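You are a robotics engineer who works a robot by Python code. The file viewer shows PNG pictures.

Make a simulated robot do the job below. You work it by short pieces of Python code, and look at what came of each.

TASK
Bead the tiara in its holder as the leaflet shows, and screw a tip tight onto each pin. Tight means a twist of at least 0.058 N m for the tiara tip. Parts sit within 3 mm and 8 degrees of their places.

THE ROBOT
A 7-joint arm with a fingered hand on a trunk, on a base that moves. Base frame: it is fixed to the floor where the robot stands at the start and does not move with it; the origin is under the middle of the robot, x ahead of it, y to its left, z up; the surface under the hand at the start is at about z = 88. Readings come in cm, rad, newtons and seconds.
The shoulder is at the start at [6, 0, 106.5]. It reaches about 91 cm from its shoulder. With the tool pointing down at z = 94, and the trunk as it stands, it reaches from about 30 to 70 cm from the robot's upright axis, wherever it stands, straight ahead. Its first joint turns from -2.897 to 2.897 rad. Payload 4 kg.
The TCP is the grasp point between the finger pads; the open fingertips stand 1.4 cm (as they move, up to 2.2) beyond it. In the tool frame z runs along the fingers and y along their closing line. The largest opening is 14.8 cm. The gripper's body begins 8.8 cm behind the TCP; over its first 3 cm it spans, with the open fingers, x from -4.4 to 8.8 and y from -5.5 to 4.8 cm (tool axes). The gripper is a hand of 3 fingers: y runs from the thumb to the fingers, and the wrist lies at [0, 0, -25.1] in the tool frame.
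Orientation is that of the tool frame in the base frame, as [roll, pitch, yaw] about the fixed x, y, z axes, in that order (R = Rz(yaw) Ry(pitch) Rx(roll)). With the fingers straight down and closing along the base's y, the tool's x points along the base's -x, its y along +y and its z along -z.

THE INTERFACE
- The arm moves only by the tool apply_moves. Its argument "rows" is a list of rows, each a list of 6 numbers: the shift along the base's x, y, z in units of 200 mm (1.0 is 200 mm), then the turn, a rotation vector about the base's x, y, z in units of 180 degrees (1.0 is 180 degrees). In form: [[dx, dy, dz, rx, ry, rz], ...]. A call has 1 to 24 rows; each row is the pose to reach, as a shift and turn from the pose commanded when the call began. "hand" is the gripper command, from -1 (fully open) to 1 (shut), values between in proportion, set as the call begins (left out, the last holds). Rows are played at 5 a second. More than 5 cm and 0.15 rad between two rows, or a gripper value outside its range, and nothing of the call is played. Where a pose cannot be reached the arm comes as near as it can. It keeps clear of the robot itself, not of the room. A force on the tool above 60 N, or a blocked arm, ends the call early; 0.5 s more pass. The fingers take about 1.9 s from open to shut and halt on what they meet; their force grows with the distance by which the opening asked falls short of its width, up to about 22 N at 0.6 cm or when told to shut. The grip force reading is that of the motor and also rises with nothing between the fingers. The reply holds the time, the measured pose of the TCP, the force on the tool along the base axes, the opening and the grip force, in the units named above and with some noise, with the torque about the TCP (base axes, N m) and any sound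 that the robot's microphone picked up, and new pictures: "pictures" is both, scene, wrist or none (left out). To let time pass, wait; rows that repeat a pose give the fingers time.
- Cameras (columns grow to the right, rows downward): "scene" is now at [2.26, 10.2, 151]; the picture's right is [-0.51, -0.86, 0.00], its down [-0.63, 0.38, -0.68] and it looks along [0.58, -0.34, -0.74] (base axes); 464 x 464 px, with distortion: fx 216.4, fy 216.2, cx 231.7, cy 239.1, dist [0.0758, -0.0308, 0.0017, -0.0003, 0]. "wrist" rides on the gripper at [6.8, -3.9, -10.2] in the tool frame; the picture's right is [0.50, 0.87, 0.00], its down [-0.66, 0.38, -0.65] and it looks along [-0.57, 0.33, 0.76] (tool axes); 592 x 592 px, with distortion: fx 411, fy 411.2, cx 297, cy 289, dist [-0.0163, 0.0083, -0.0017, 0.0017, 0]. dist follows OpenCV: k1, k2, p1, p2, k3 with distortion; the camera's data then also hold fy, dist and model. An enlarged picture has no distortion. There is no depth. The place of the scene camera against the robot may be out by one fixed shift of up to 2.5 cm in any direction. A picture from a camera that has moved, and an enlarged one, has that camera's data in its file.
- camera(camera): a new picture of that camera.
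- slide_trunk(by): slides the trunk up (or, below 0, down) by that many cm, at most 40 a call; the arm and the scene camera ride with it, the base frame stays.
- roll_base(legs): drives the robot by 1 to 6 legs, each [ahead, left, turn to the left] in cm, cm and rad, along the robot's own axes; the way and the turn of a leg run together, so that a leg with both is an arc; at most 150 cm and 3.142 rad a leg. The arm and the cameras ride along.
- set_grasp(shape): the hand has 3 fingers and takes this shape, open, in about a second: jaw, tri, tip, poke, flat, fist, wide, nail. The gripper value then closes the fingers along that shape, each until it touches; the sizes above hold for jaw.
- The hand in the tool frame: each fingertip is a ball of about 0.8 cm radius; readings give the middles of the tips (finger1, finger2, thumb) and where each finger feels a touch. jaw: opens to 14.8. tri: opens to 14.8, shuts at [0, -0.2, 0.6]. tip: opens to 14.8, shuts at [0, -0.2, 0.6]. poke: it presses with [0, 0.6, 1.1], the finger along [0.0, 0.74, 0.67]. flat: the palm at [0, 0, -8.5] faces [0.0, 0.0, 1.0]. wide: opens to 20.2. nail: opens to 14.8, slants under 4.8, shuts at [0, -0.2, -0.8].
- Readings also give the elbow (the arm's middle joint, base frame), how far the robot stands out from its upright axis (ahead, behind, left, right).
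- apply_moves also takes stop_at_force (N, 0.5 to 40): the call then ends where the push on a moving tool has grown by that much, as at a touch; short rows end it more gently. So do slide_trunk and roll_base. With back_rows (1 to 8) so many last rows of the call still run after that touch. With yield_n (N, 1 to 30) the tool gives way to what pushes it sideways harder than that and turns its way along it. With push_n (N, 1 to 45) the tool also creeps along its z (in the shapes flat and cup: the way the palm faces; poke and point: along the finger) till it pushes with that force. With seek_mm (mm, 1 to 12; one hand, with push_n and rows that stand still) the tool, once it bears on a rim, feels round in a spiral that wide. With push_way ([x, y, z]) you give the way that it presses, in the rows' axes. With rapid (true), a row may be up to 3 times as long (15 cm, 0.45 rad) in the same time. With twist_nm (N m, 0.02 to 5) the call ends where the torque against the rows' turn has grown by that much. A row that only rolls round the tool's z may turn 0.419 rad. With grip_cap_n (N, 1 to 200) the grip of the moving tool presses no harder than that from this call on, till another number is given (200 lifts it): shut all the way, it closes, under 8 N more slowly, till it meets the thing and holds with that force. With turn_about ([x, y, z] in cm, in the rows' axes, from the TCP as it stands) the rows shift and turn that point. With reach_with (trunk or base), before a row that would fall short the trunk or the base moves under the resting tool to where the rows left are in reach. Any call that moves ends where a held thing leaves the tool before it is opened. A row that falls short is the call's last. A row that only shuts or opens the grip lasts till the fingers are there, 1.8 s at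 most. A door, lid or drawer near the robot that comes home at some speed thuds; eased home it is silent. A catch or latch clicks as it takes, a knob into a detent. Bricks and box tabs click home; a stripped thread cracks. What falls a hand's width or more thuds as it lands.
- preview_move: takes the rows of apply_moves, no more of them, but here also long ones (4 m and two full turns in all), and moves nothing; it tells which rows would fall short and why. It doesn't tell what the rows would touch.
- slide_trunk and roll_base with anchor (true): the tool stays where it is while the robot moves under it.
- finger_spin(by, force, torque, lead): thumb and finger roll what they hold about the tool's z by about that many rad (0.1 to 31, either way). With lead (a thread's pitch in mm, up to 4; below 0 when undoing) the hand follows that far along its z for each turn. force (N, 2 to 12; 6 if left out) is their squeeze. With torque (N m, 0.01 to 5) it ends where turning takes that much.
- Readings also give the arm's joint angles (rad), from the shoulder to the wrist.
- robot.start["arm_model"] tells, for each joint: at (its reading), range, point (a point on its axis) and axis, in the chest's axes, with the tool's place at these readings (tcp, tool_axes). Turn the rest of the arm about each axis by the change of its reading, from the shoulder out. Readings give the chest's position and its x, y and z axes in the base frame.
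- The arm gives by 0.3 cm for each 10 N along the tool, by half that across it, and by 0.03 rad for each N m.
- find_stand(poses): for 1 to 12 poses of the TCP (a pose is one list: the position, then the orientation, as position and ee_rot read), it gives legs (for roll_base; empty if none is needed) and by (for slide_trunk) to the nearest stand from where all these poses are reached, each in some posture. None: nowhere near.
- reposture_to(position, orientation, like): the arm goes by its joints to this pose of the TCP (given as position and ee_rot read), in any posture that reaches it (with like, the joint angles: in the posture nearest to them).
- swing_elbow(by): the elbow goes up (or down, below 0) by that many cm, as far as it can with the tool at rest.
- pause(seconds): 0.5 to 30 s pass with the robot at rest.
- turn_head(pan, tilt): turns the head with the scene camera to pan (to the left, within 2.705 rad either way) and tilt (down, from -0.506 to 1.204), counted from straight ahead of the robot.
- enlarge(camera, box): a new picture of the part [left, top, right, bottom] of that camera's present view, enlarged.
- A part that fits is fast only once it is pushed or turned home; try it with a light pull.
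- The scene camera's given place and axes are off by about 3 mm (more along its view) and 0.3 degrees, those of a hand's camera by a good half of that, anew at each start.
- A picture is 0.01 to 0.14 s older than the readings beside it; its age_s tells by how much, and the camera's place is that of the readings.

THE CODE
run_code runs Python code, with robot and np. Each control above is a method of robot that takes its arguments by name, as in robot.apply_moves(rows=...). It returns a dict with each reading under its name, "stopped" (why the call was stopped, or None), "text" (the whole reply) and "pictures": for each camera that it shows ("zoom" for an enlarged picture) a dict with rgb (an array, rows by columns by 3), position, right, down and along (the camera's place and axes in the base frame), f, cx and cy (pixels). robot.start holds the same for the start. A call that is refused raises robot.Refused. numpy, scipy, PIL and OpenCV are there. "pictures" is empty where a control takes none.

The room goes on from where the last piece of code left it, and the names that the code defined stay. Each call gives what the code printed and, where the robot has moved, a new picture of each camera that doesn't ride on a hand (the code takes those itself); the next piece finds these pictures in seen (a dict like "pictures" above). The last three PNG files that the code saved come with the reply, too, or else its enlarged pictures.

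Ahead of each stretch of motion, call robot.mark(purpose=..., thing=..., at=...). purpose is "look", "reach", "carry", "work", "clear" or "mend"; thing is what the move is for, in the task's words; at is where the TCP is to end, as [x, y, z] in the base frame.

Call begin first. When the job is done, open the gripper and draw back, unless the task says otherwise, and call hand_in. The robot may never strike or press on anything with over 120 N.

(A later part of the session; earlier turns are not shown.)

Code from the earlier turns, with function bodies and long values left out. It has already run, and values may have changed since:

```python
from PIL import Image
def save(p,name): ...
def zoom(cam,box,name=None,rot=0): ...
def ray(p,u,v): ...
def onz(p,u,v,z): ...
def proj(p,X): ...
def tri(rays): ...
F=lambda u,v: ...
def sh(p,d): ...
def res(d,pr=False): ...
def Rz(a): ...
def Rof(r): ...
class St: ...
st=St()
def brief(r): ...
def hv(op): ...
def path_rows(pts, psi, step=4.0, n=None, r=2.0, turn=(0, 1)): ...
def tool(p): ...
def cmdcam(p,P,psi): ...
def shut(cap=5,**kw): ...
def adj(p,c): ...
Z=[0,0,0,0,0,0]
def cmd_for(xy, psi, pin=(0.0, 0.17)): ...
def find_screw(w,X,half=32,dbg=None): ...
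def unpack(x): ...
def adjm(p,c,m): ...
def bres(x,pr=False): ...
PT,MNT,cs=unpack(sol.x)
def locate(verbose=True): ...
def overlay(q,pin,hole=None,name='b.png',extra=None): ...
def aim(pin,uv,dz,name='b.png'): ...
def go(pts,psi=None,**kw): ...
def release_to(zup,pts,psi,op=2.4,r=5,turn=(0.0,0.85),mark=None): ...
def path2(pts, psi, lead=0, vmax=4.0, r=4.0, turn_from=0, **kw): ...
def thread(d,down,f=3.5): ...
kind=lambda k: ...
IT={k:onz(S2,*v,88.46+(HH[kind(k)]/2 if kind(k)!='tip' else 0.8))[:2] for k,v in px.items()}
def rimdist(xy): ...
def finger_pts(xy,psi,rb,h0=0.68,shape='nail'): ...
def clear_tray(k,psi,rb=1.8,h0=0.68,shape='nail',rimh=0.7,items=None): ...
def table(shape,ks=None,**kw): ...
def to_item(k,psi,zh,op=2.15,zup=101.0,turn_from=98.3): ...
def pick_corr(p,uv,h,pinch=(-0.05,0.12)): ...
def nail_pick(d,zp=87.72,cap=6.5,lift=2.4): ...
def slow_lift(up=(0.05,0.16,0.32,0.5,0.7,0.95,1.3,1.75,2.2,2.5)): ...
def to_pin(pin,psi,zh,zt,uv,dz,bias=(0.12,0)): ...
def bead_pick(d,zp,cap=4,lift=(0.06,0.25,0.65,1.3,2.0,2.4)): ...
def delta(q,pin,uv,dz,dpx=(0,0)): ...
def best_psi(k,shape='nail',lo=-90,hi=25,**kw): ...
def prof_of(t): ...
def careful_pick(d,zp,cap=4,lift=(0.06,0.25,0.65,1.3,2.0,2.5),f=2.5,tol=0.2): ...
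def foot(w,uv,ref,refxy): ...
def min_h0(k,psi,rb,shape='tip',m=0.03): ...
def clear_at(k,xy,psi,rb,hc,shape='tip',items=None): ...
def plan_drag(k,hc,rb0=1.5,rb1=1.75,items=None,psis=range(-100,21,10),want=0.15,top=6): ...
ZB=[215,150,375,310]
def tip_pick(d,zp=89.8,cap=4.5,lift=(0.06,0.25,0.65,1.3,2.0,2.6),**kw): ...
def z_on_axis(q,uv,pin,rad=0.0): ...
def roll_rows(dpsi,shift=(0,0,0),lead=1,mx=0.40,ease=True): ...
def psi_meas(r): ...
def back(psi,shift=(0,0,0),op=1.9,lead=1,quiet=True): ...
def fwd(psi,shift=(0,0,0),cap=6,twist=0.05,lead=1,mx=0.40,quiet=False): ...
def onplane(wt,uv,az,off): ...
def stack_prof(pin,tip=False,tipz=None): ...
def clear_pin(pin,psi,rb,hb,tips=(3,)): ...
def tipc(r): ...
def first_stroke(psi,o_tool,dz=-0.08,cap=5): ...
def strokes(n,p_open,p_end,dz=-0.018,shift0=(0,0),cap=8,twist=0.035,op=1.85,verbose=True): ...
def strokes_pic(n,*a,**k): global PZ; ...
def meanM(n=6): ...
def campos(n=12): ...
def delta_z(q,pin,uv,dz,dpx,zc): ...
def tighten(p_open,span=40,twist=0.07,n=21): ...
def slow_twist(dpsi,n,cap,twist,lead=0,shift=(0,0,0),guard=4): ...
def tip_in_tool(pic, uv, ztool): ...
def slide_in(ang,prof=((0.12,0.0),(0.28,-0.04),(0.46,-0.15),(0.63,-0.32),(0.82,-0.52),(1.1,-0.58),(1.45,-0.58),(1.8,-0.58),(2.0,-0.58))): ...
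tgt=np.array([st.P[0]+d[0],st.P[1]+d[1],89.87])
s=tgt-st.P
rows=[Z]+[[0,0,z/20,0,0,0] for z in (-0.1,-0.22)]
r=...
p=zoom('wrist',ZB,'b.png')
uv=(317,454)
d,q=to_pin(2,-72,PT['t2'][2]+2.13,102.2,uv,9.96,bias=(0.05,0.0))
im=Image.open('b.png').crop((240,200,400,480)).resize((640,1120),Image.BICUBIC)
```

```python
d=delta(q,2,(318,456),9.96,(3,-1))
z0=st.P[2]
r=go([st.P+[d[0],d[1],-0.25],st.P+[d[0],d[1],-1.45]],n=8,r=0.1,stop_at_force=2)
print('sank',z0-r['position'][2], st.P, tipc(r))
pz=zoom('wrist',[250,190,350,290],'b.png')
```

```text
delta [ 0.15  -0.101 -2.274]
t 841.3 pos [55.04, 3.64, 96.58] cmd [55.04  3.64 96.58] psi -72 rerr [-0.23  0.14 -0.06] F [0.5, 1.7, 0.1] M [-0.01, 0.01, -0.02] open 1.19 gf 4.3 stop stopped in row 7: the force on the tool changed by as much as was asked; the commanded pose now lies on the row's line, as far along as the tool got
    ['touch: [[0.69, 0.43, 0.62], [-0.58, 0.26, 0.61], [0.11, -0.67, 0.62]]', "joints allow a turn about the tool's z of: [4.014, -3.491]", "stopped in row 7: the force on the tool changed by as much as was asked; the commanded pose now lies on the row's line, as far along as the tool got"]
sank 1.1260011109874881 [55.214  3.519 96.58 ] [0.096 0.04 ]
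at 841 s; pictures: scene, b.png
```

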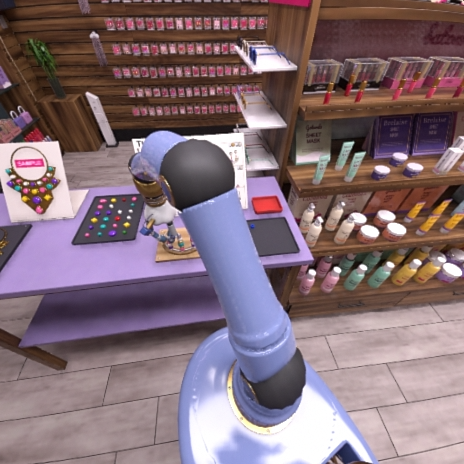

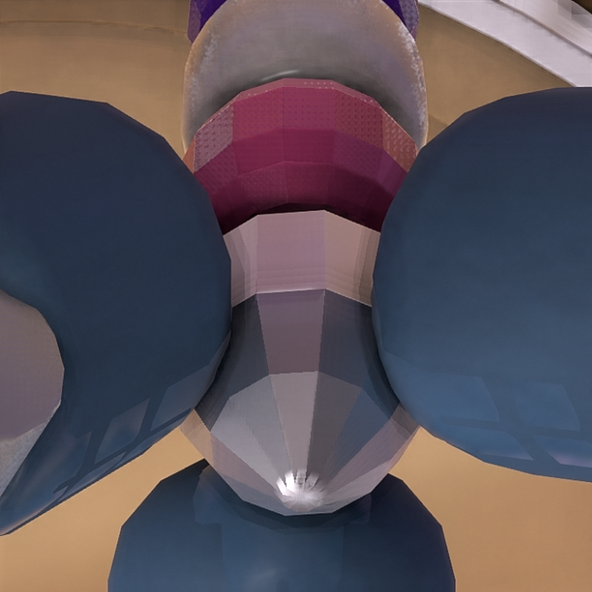

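```python
robot.mark(purpose='work',thing='tiara tip on the left inner pin',at=[55.2,3.6,96.1])
r=first_stroke(-130,(0.1,0.04),dz=-0.06)
print(tipc(r))
pz1=zoom('wrist',[250,190,350,290],'b.png')
save(robot.camera(camera='wrist')['pictures']['wrist'],'a.png')
```

```text
t 844.4 pos [54.95, 3.7, 96.61] cmd [55.127  3.575 96.52 ] psi -130 rerr [-0.04  0.22 -0.1 ] F [0.2, -0.1, 2.2] M [0.0, -0.01, 0.01] open 1.15 gf 5.1 stop None
    ['touch: [[0.59, 0.34, 0.45], [-0.63, 0.36, 0.67], [-0.01, -0.73, 0.54]]', "joints allow a turn about the tool's z of: [2.967, -4.538]"]
[-0.026 -0.018]
at 844 s; pictures: scene, b.png, a.png
```

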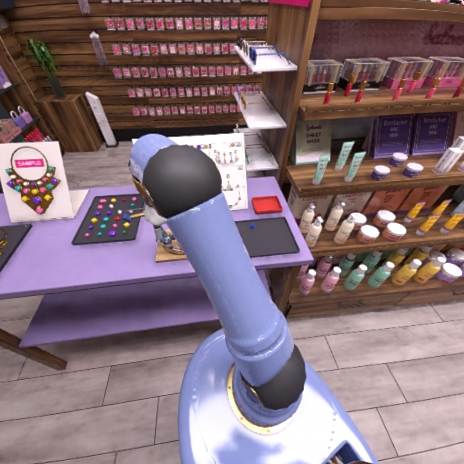

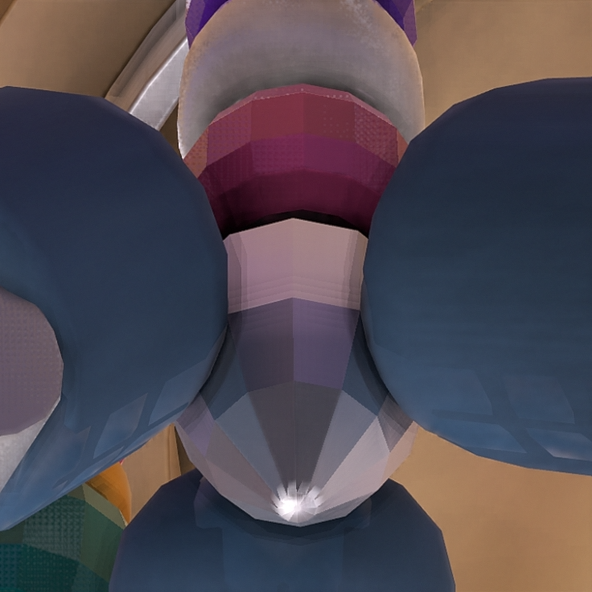

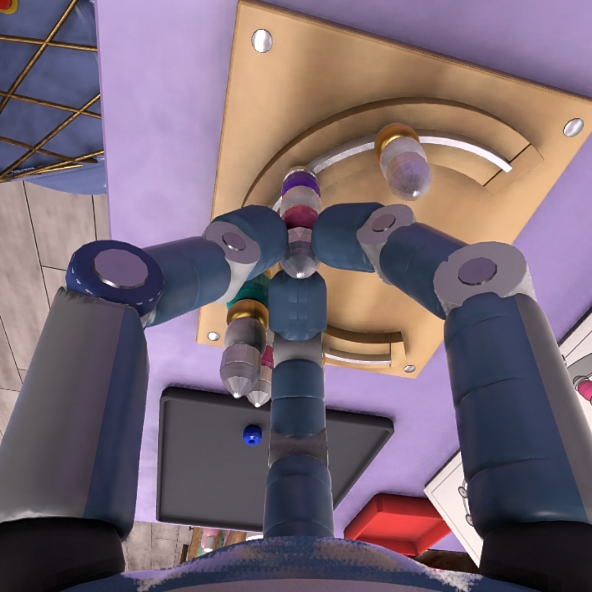

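```python
r=strokes(7,-71,-129,cap=6,twist=0.03,shift0=(0.0,0.02),dz=-0.022,op=1.95)
pz2=zoom('wrist',[250,190,350,290]); Image.fromarray(np.hstack([pz1['rgb'],pz2['rgb']])).save('a.png'); print(st.P)
```

```text
0 t 849.2 z 96.5 F [0.2, 0.8, 0.0] Mz 0.0 op 1.23 gf 5.9 c [0.09 0.14]
1 t 853.4 z 96.55 F [-0.6, 0.3, 1.2] Mz 0.03 op 0.99 gf 4.2 c [0.05 0.14]
2 t 857.7 z 96.66 F [0.2, -0.1, 0.9] Mz 0.02 op 1.02 gf 5.9 c [0.02 0.03]
3 t 861.7 z 96.63 F [-0.1, 0.2, -0.2] Mz 0.05 op 1.0 gf 4.2 c [0.01 0.17]
4 t 865.7 z 96.48 F [0.7, 0.1, 0.2] Mz 0.01 op 0.99 gf 6.2 c [-0.03  0.08]
5 t 869.9 z 96.55 F [0.3, 0.4, 1.6] Mz -0.01 op 0.92 gf 4.1 c [-0.    0.03]
6 t 874.2 z 96.52 F [0.0, 0.9, 0.8] Mz 0.01 op 0.91 gf 4.3 c [0.   0.08]
[55.127  3.595 96.366]
at 874 s; pictures: scene, a.png
```

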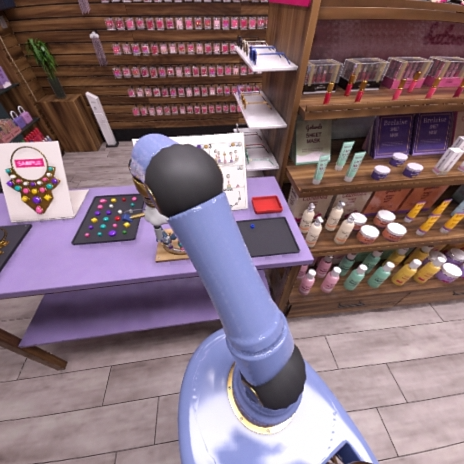

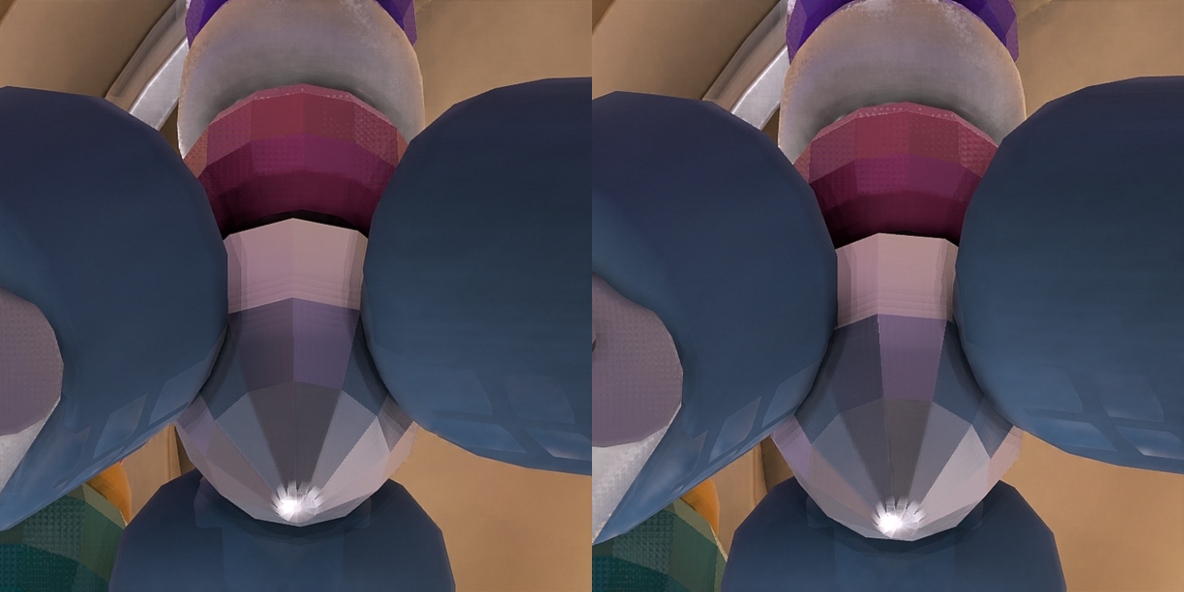

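```python
r=strokes(4,-71,-129,cap=8,twist=0.02,shift0=(0.05,-0.02),dz=-0.045,op=1.95)
if not r['stopped']: r=strokes(7,-71,-129,cap=8,twist=0.02,dz=-0.018,op=1.95)
pz3=zoom('wrist',[250,190,350,290]); Image.fromarray(np.hstack([pz2['rgb'],pz3['rgb']])).save('a.png'); print(st.P,st.psi)
```

```text
0 t 878.4 z 96.38 F [-0.6, -0.3, 0.6] Mz 0.06 op 1.19 gf 7.7 c [ 0.11 -0.1 ]
1 t 882.4 z 96.22 F [-2.5, 2.0, 0.7] Mz -0.01 op 1.05 gf 8.3 c [-0.01 -0.01]
2 t 886.7 z 96.43 F [-3.1, 0.7, 0.3] Mz 0.03 op 1.04 gf 7.8 c [0.04 0.01]
3 t 890.6 z 96.32 F [-0.4, 1.4, 0.1] Mz 0.03 op 1.01 gf 5.3 c [ 0.08 -0.03]
0 t 894.9 z 96.34 F [-0.9, 2.5, -0.5] Mz -0.02 op 1.0 gf 5.9 c [0.08 0.01]
1 t 899.1 z 96.29 F [-2.6, 1.0, -0.5] Mz 0.04 op 1.01 gf 7.0 c [0.17 0.06]
2 t 903.2 z 96.14 F [-0.3, 1.2, -0.1] Mz 0.02 op 1.09 gf 5.7 c [ 0.11 -0.03]
3 t 907.4 z 96.21 F [-0.5, -0.1, 0.0] Mz 0.05 op 1.08 gf 5.9 c [0.04 0.  ]
4 t 911.8 z 96.16 F [-1.4, 2.6, 0.6] Mz -0.01 op 0.93 gf 8.2 c [ 0.15 -0.02]
5 t 916.2 z 96.16 F [0.3, -0.6, -1.2] Mz 0.0 op 1.09 gf 5.6 c [0.11 0.02]
6 t 920.7 z 96.14 F [-1.4, 1.7, -0.8] Mz -0.01 op 1.13 gf 5.2 c [0.04 0.04]
[55.177  3.575 96.06 ] -129
at 921 s; pictures: scene, a.png
```

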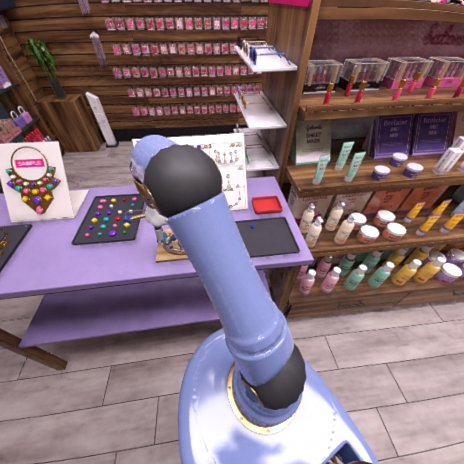

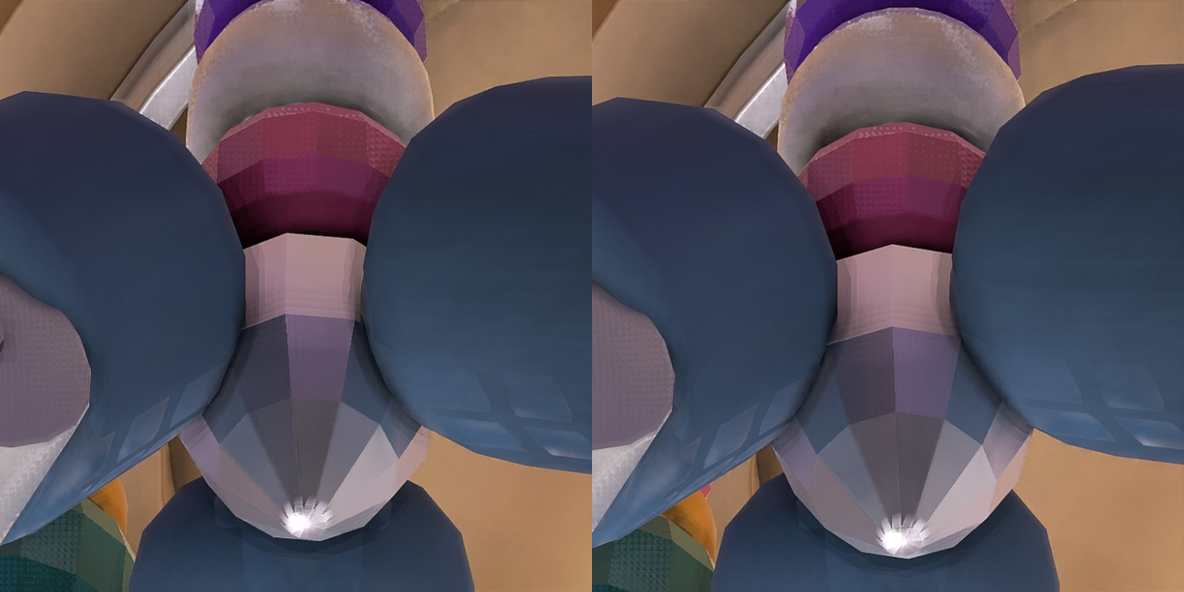

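```python
r=strokes(4,-71,-129,cap=8,twist=0.02,shift0=(-0.04,0.05),dz=-0.012,op=1.95)
if not r['stopped']: r=strokes_pic(7,-71,-129,cap=12,twist=0.02,dz=-0.01,op=1.95)
```

```text
0 t 924.8 z 96.03 F [-1.2, -0.6, 1.3] Mz -0.01 op 1.18 gf 7.0 c [ 0.02 -0.03]
1 t 928.5 z 96.03 F [-1.3, 0.9, -0.5] Mz -0.01 op 1.23 gf 5.5 c [0.02 0.01]
2 t 932.8 z 96.1 F [0.5, -0.4, 0.1] Mz -0.01 op 1.16 gf 8.5 c [-0.04 -0.03]
3 t 936.8 z 95.97 F [0.7, 0.5, -0.2] Mz 0.03 op 1.0 gf 7.9 c [-0.02  0.11]
0 t 940.8 z 96.02 F [-0.9, 1.8, 0.5] Mz -0.01 op 0.96 gf 9.7 c [ 0.03 -0.01]
0 t 945.0 z 96.02 F [0.5, 0.1, -0.2] Mz 0.02 op 1.17 gf 12.1 c [0.09 0.  ]
0 t 949.0 z 96.03 F [-0.9, 2.0, 0.4] Mz 0.01 op 1.15 gf 11.7 c [0.02 0.12]
t 953.8 pos [55.05, 3.68, 96.1] cmd [55.137  3.625 95.972] psi -129.0 rerr [-0.09  0.34 -0.  ] F [0.3, 0.2, 0.3] M [0.0, -0.01, 0.05] open 1.08 gf 8.4 stop stopped in row 5: the torque grew by the amount asked; the commanded pose is now the measured one
    ['touch: [[0.7, 0.41, 0.49], [-0.55, 0.31, 0.59], [-0.07, -0.71, 0.5]]', "joints allow a turn about the tool's z of: [2.967, -4.538]", 'stopped in row 5: the torque grew by the amount asked; the commanded pose is now the measured one']
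0 t 953.8 z 96.1 F [0.3, 0.2, 0.3] Mz 0.05 op 1.08 gf 8.4 c [ 0.1  -0.01]
[55.137  3.625 95.972] -129.00675623335673
at 954 s; pictures: scene, a.png
```

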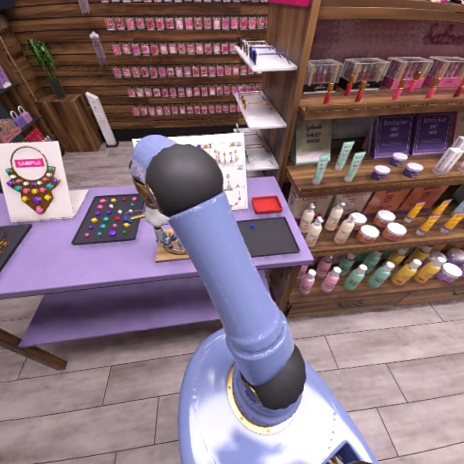

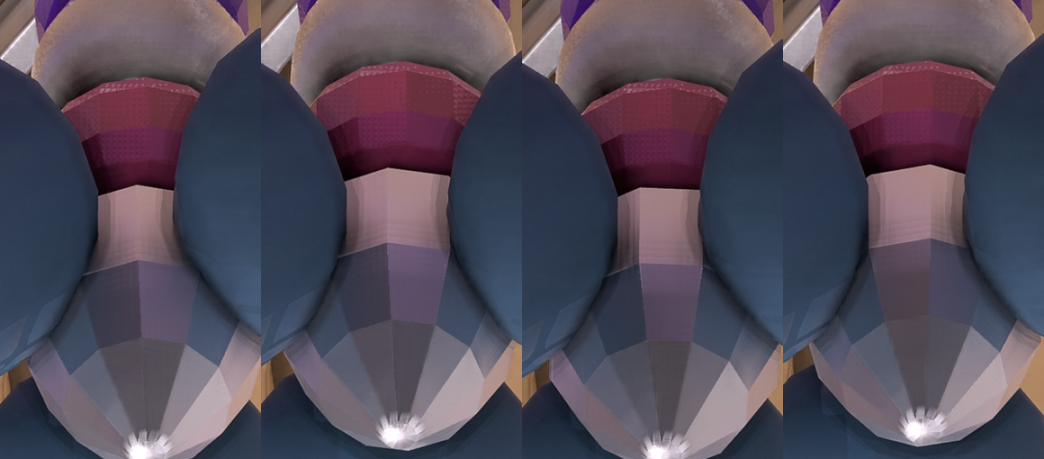

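```python
robot.mark(purpose='work',thing='tiara tip on the left inner pin (tighten)',at=[55.15,3.65,96.0])
r=back(-73,op=2.5,quiet=False); print(r['fingertips'])
pa=zoom('wrist',[250,200,350,300],'b.png')
```

```text
t 956.0 pos [54.93, 3.61, 95.91] cmd [55.137  3.625 95.972] psi -73 rerr [-0.3   0.   -0.03] F [0.1, -0.4, 0.3] M [-0.02, -0.01, 0.03] open 2.45 gf 0.1 stop None
    ["joints allow a turn about the tool's z of: [4.014, -3.491]"]
[[1.76, 1.01, 0.62], [-1.74, 0.93, 0.63], [0.07, -2.03, 0.59]]
at 956 s; pictures: scene, b.png
```

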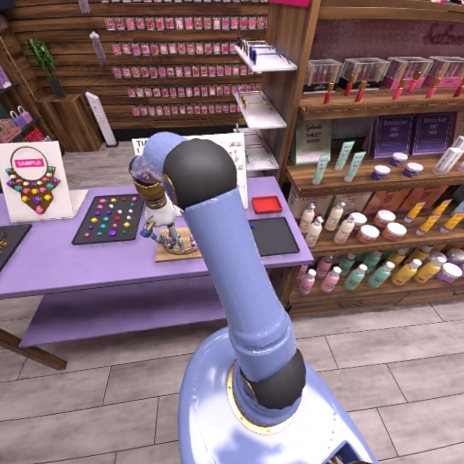

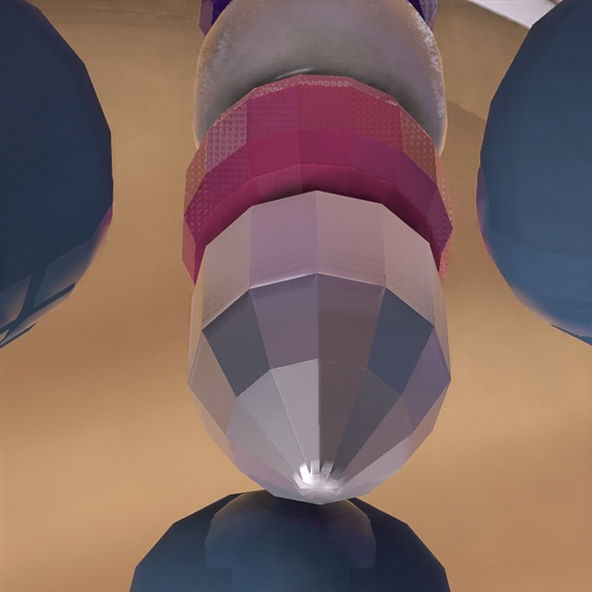

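```python
r=slow_twist(-54,18,14,0.065,lead=6,shift=(0.07,0.07,0))
pb2=zoom('wrist',[250,200,350,300])
Image.fromarray(np.hstack([pa['rgb'],pb2['rgb']])).save('a.png')
```

```text
t 962.8 pos [55.09, 3.78, 96.11] cmd [55.207  3.695 95.972] psi -127 rerr [-0.12  0.42 -0.23] F [-1.3, -0.4, -0.3] M [0.01, -0.01, 0.09] open 0.92 gf 14.6 stop None
    ['touch: [[0.73, 0.4, 0.47], [-0.66, 0.4, 0.53], [-0.04, -0.58, 0.61]]', "joints allow a turn about the tool's z of: [2.967, -4.538]"]
[[1.1, 0.6, 0.47], [-1.12, 0.63, 0.47], [-0.03, -1.09, 0.66]]
at 963 s; pictures: scene, a.png
```

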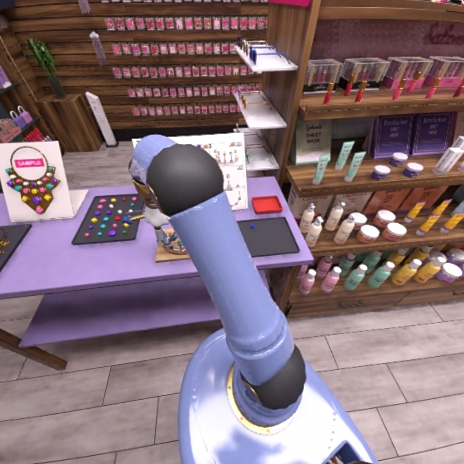

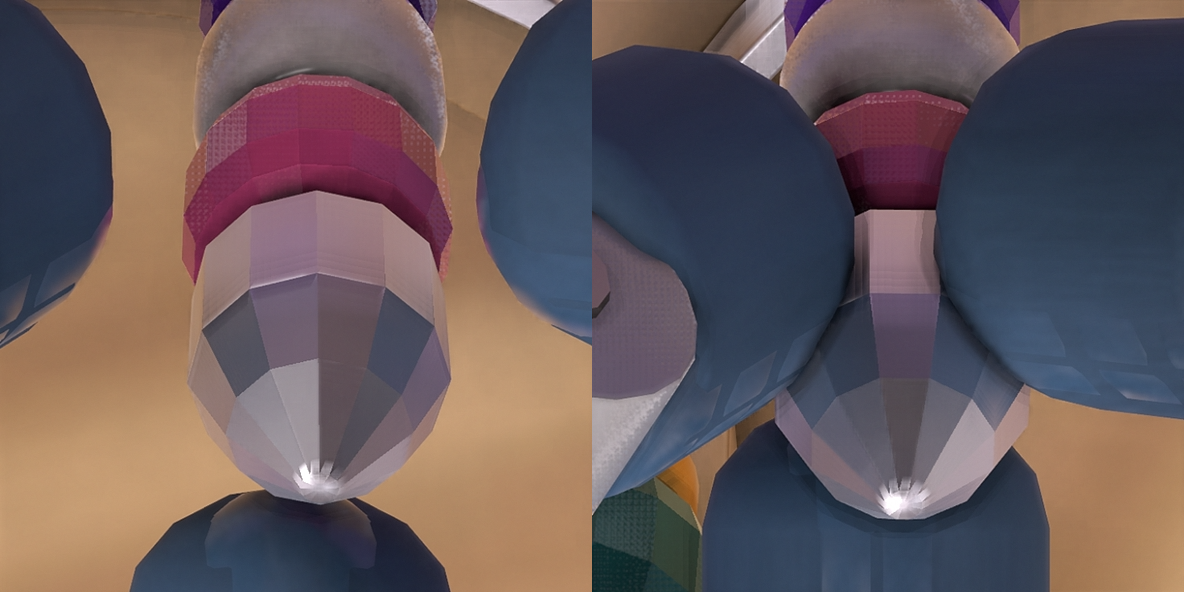

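```python
R=meanM(6)
```

```text
Mz [0.07 0.08 0.06 0.1  0.05 0.05] mean [-0.     0.025  0.068] sd [0.024 0.015 0.019] gf 14.0
tips [[1.1, 0.6, 0.47], [-1.12, 0.63, 0.47], [-0.03, -1.09, 0.66]] touch [[0.62, 0.44, 0.53], [-0.62, 0.39, 0.5], [-0.01, -0.6, 0.62]] F [-1.57  0.55  0.05]
at 966 s; pictures: scene
```

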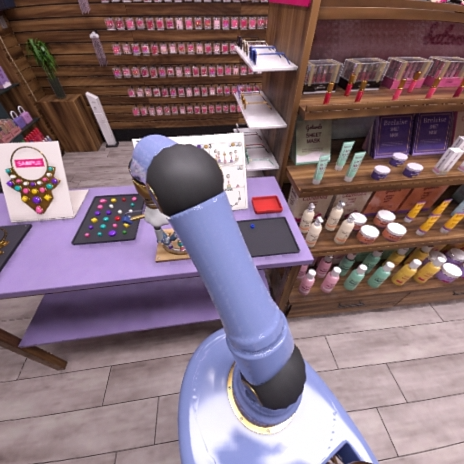

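```python
st.P=st.P
r=back(-79,shift=np.array([-0.05,0.0,0]),op=2.5,quiet=False); print(r['fingertips'])
pa=zoom('wrist',[250,200,350,300])
r=slow_twist(-46,18,15,0.065,lead=6)
pb2=zoom('wrist',[250,200,350,300])
Image.fromarray(np.hstack([pa['rgb'],pb2['rgb']])).save('a.png')
```

```text
t 968.3 pos [55.09, 3.76, 96.13] cmd [55.157  3.695 95.972] psi -79 rerr [-0.37  0.08 -0.05] F [-0.6, 0.3, -0.2] M [0.0, 0.05, 0.04] open 2.56 gf 0.0 stop None
    ["joints allow a turn about the tool's z of: [3.84, -3.665]"]
[[1.71, 1.01, 0.58], [-1.69, 0.98, 0.56], [-0.04, -1.95, 0.61]]
t 973.5 pos [55.09, 3.81, 96.16] cmd [55.157  3.695 95.972] psi -100.9 rerr [-0.35  0.28 -0.  ] F [0.3, 0.3, -0.2] M [0.01, -0.03, 0.09] open 0.94 gf 14.9 stop stopped in row 16: the torque grew by the amount asked; the commanded pose is now the measured one
    ['touch: [[0.57, 0.4, 0.65], [-0.69, 0.43, 0.55], [-0.02, -0.68, 0.5]]', "joints allow a turn about the tool's z of: [3.491, -4.014]", 'stopped in row 16: the torque grew by the amount asked; the commanded pose is now the measured one']
[[0.9, 0.61, 0.53], [-1.08, 0.74, 0.67], [-0.03, -1.24, 0.56]]
at 974 s; pictures: scene, a.png
```

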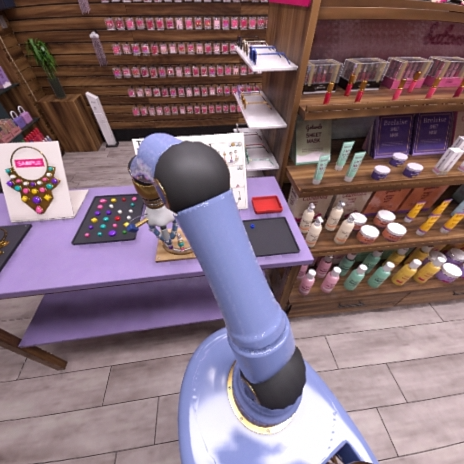

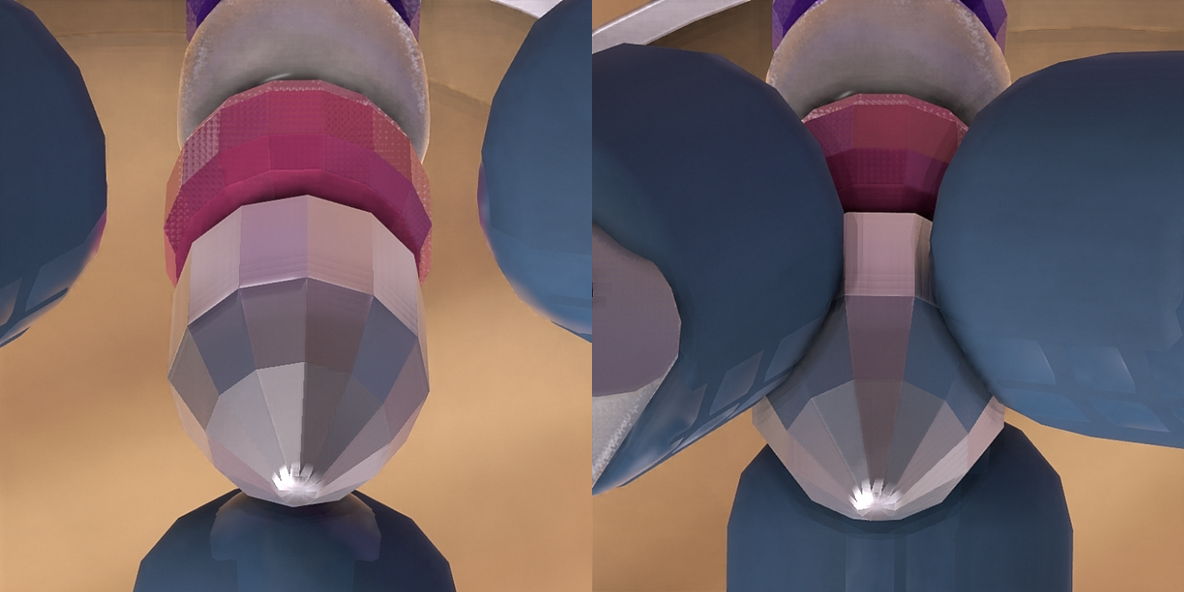

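```python
st.P=np.array([55.16,3.70,96.1])
tgt=st.P+(PT['t3']-PT['t2'])+[0,-0.03,-0.03]
robot.mark(purpose='reach',thing='tiara tip on the centre pin (check its twist)',at=[float(x) for x in tgt])
r=path2([[st.P[0],st.P[1],101.4],[tgt[0],tgt[1],101.4],tgt],-88,lead=1,vmax=1.2,r=1.2,turn_from=100.0,op=2.5)
print(r['fingertips'])
pa=zoom('wrist',[250,200,350,300],'b.png')
```

```text
t 977.9 pos [52.29, 0.66, 98.27] cmd [52.504  0.593 98.359] psi -88 rerr [-0.35  0.31 -0.16] F [0.4, 0.2, 0.6] M [0.03, 0.03, -0.01] open 2.48 gf 0.0 stop None
    ["joints allow a turn about the tool's z of: [3.84, -3.84]"]
[[1.86, 1.13, 0.66], [-1.82, 0.93, 0.6], [0.0, -2.02, 0.57]]
at 978 s; pictures: scene, b.png
```

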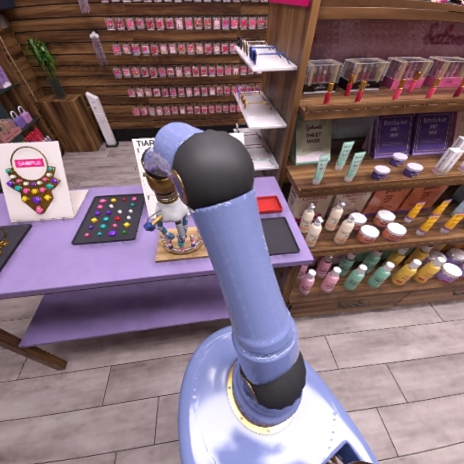

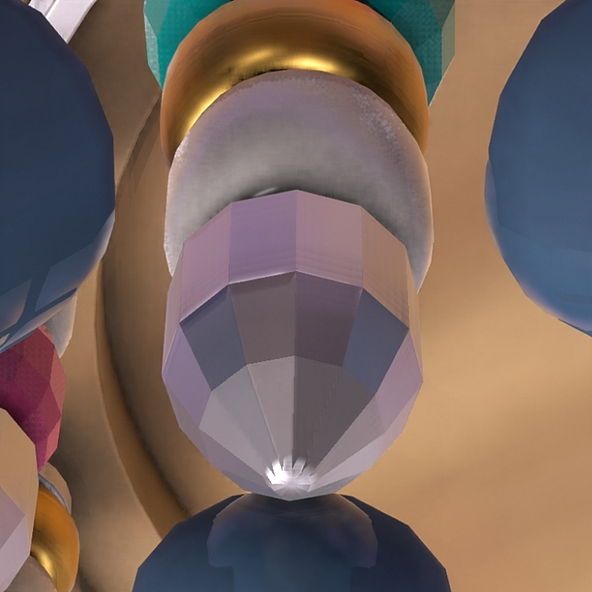

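```python
robot.mark(purpose='work',thing='tiara tip on the centre pin (tighten)',at=[52.5,0.59,98.36])
r=slow_twist(-50,18,15,0.065,lead=6)
pb2=zoom('wrist',[250,200,350,300])
Image.fromarray(np.hstack([pa['rgb'],pb2['rgb']])).save('a.png')
```

```text
t 982.2 pos [52.44, 0.67, 98.31] cmd [52.504  0.593 98.359] psi -111.8 rerr [-0.36  0.49 -0.  ] F [0.7, 0.7, 1.0] M [0.0, -0.03, 0.07] open 1.07 gf 15.1 stop stopped in row 15: the torque grew by the amount asked; the commanded pose is now the measured one
    ['touch: [[0.6, 0.32, 0.54], [-0.66, 0.38, 0.67], [0.0, -0.71, 0.48]]', "joints allow a turn about the tool's z of: [3.491, -4.189]", 'stopped in row 15: the torque grew by the amount asked; the commanded pose is now the measured one']
[[1.16, 0.44, 0.52], [-1.0, 0.79, 0.59], [0.01, -1.16, 0.47]]
at 982 s; pictures: scene, a.png
```

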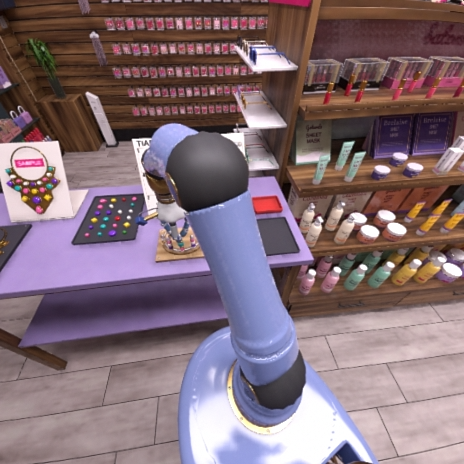

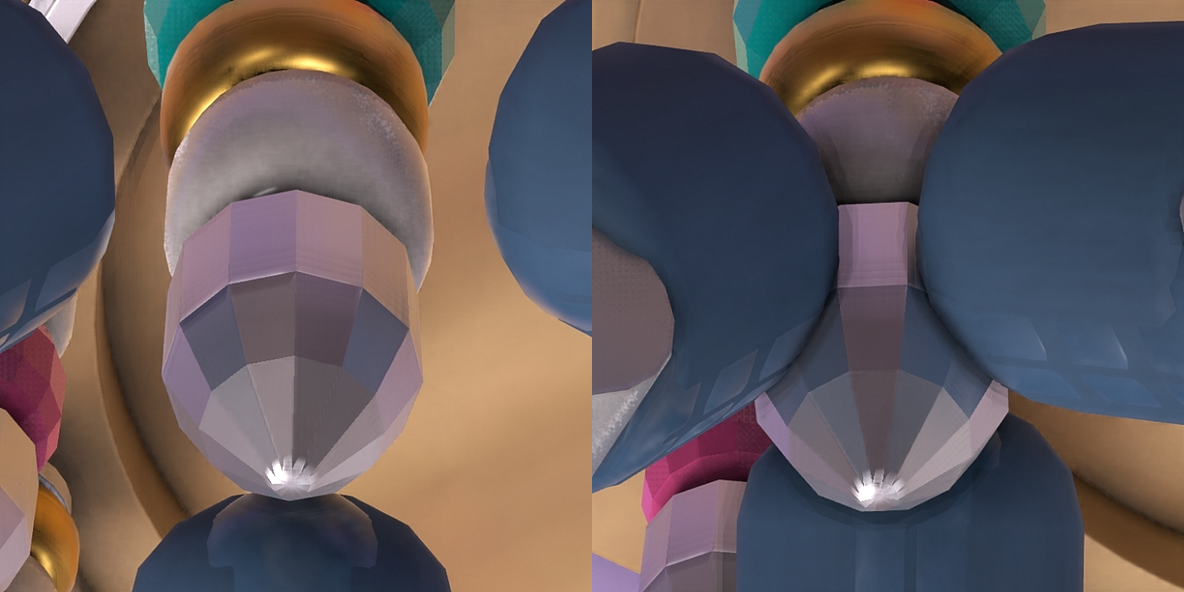

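```python
robot.mark(purpose='clear',thing='tiara',at=[46.0,-20.0,110.0])
rows=[Z]+[[0,0,z/20,0,0,0] for z in (0.5,1.8,3.6,5.5)]
r=robot.apply_moves(rows=rows,hand=hv(2.8)); st.P[2]+=5.5; brief(r)
if not r['stopped']:
    r=go([[st.P[0],st.P[1]-1,107.5],[46,-20,110]],psi=-80,hand=-1.0,grip_cap_n=200,r=3.0,n=10)
pf=zoom('scene',[150,207,220,277],'a.png')
zoom('scene',[130,125,255,250],'b.png')
save(robot.camera(camera='wrist')['pictures']['wrist'],'c.png')
```

```text
t 984.6 pos [52.35, 0.75, 103.98] cmd [ 52.504   0.593 103.859] psi -111.8 rerr [-0.33  0.41 -0.  ] F [-0.5, -0.4, 0.0] M [-0.01, 0.03, 0.01] open 2.79 gf 0.1 stop None
    ["joints allow a turn about the tool's z of: [2.793, -4.189]"]
t 987.2 pos [45.79, -20.05, 110.06] cmd [ 46. -20. 110.] psi -80 rerr [-0.52  0.29 -0.19] F [0.5, 0.6, 0.0] M [0.03, 0.01, -0.01] open 14.73 gf 0.1 stop None
    ["joints allow a turn about the tool's z of: [3.84, -2.443]"]
at 987 s; pictures: scene, a.png, b.png, c.png
```

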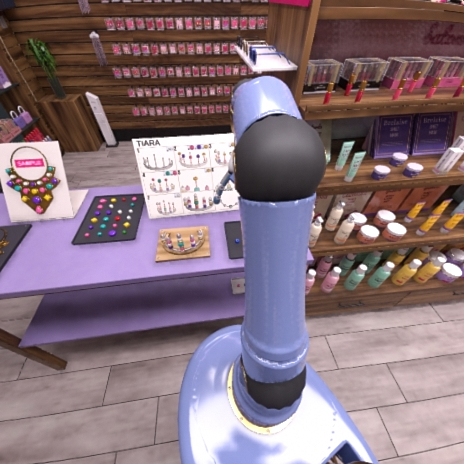

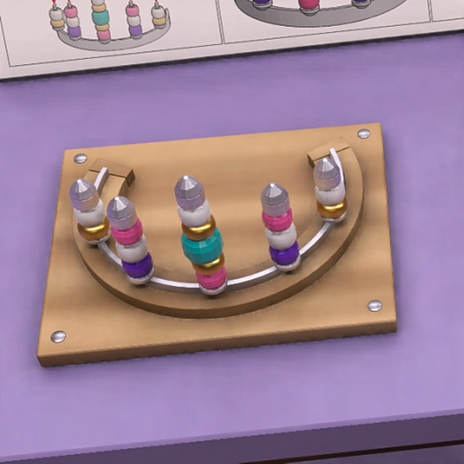

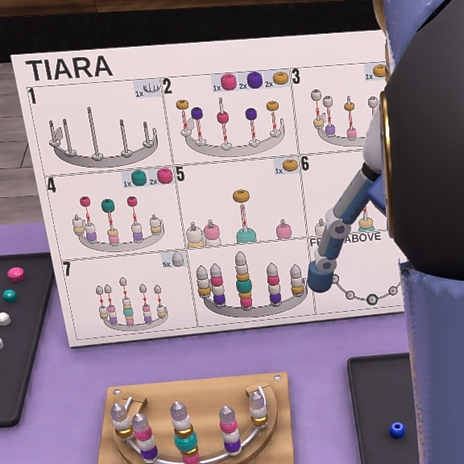

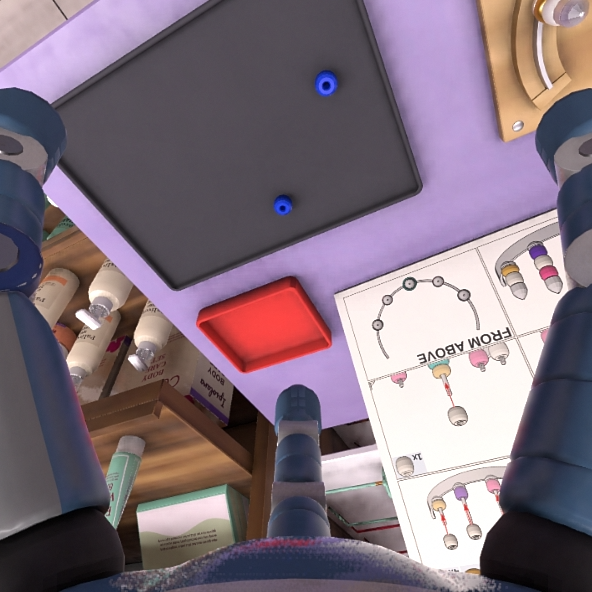

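```python
a=zoom('scene',[178,183,218,223])['rgb']; b=zoom('scene',[160,216,210,266])['rgb']
Image.fromarray(np.hstack([a,b])).save('a.png')
w=robot.camera(camera='wrist')['pictures']['wrist']
print(onz(w,327,85,89.6),IT['blueB'],onz(w,283,206,89.6),IT['blueA'])
```

```text
[ 47.287 -19.037  89.6  ] [ 47.056 -18.802] [ 50.847 -28.372  89.6  ] [ 50.833 -28.298]
at 987 s; pictures: a.png
```

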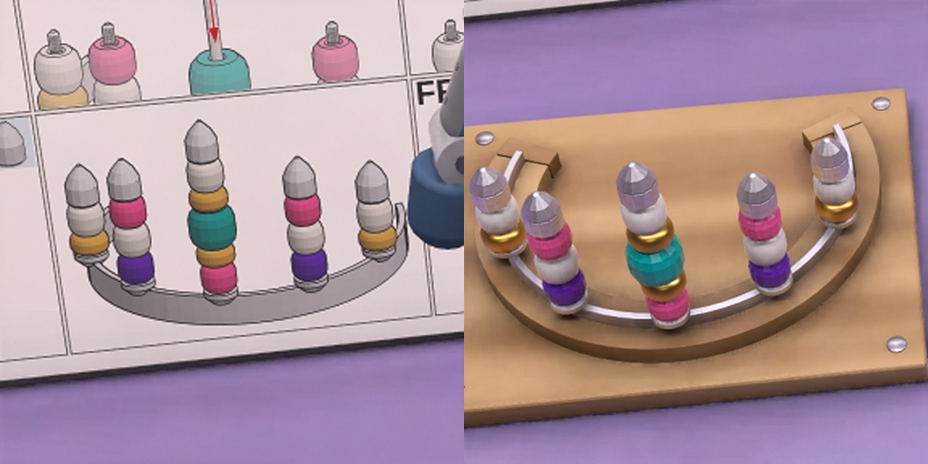

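Request:
hand_in()

```text
Handed in.
```

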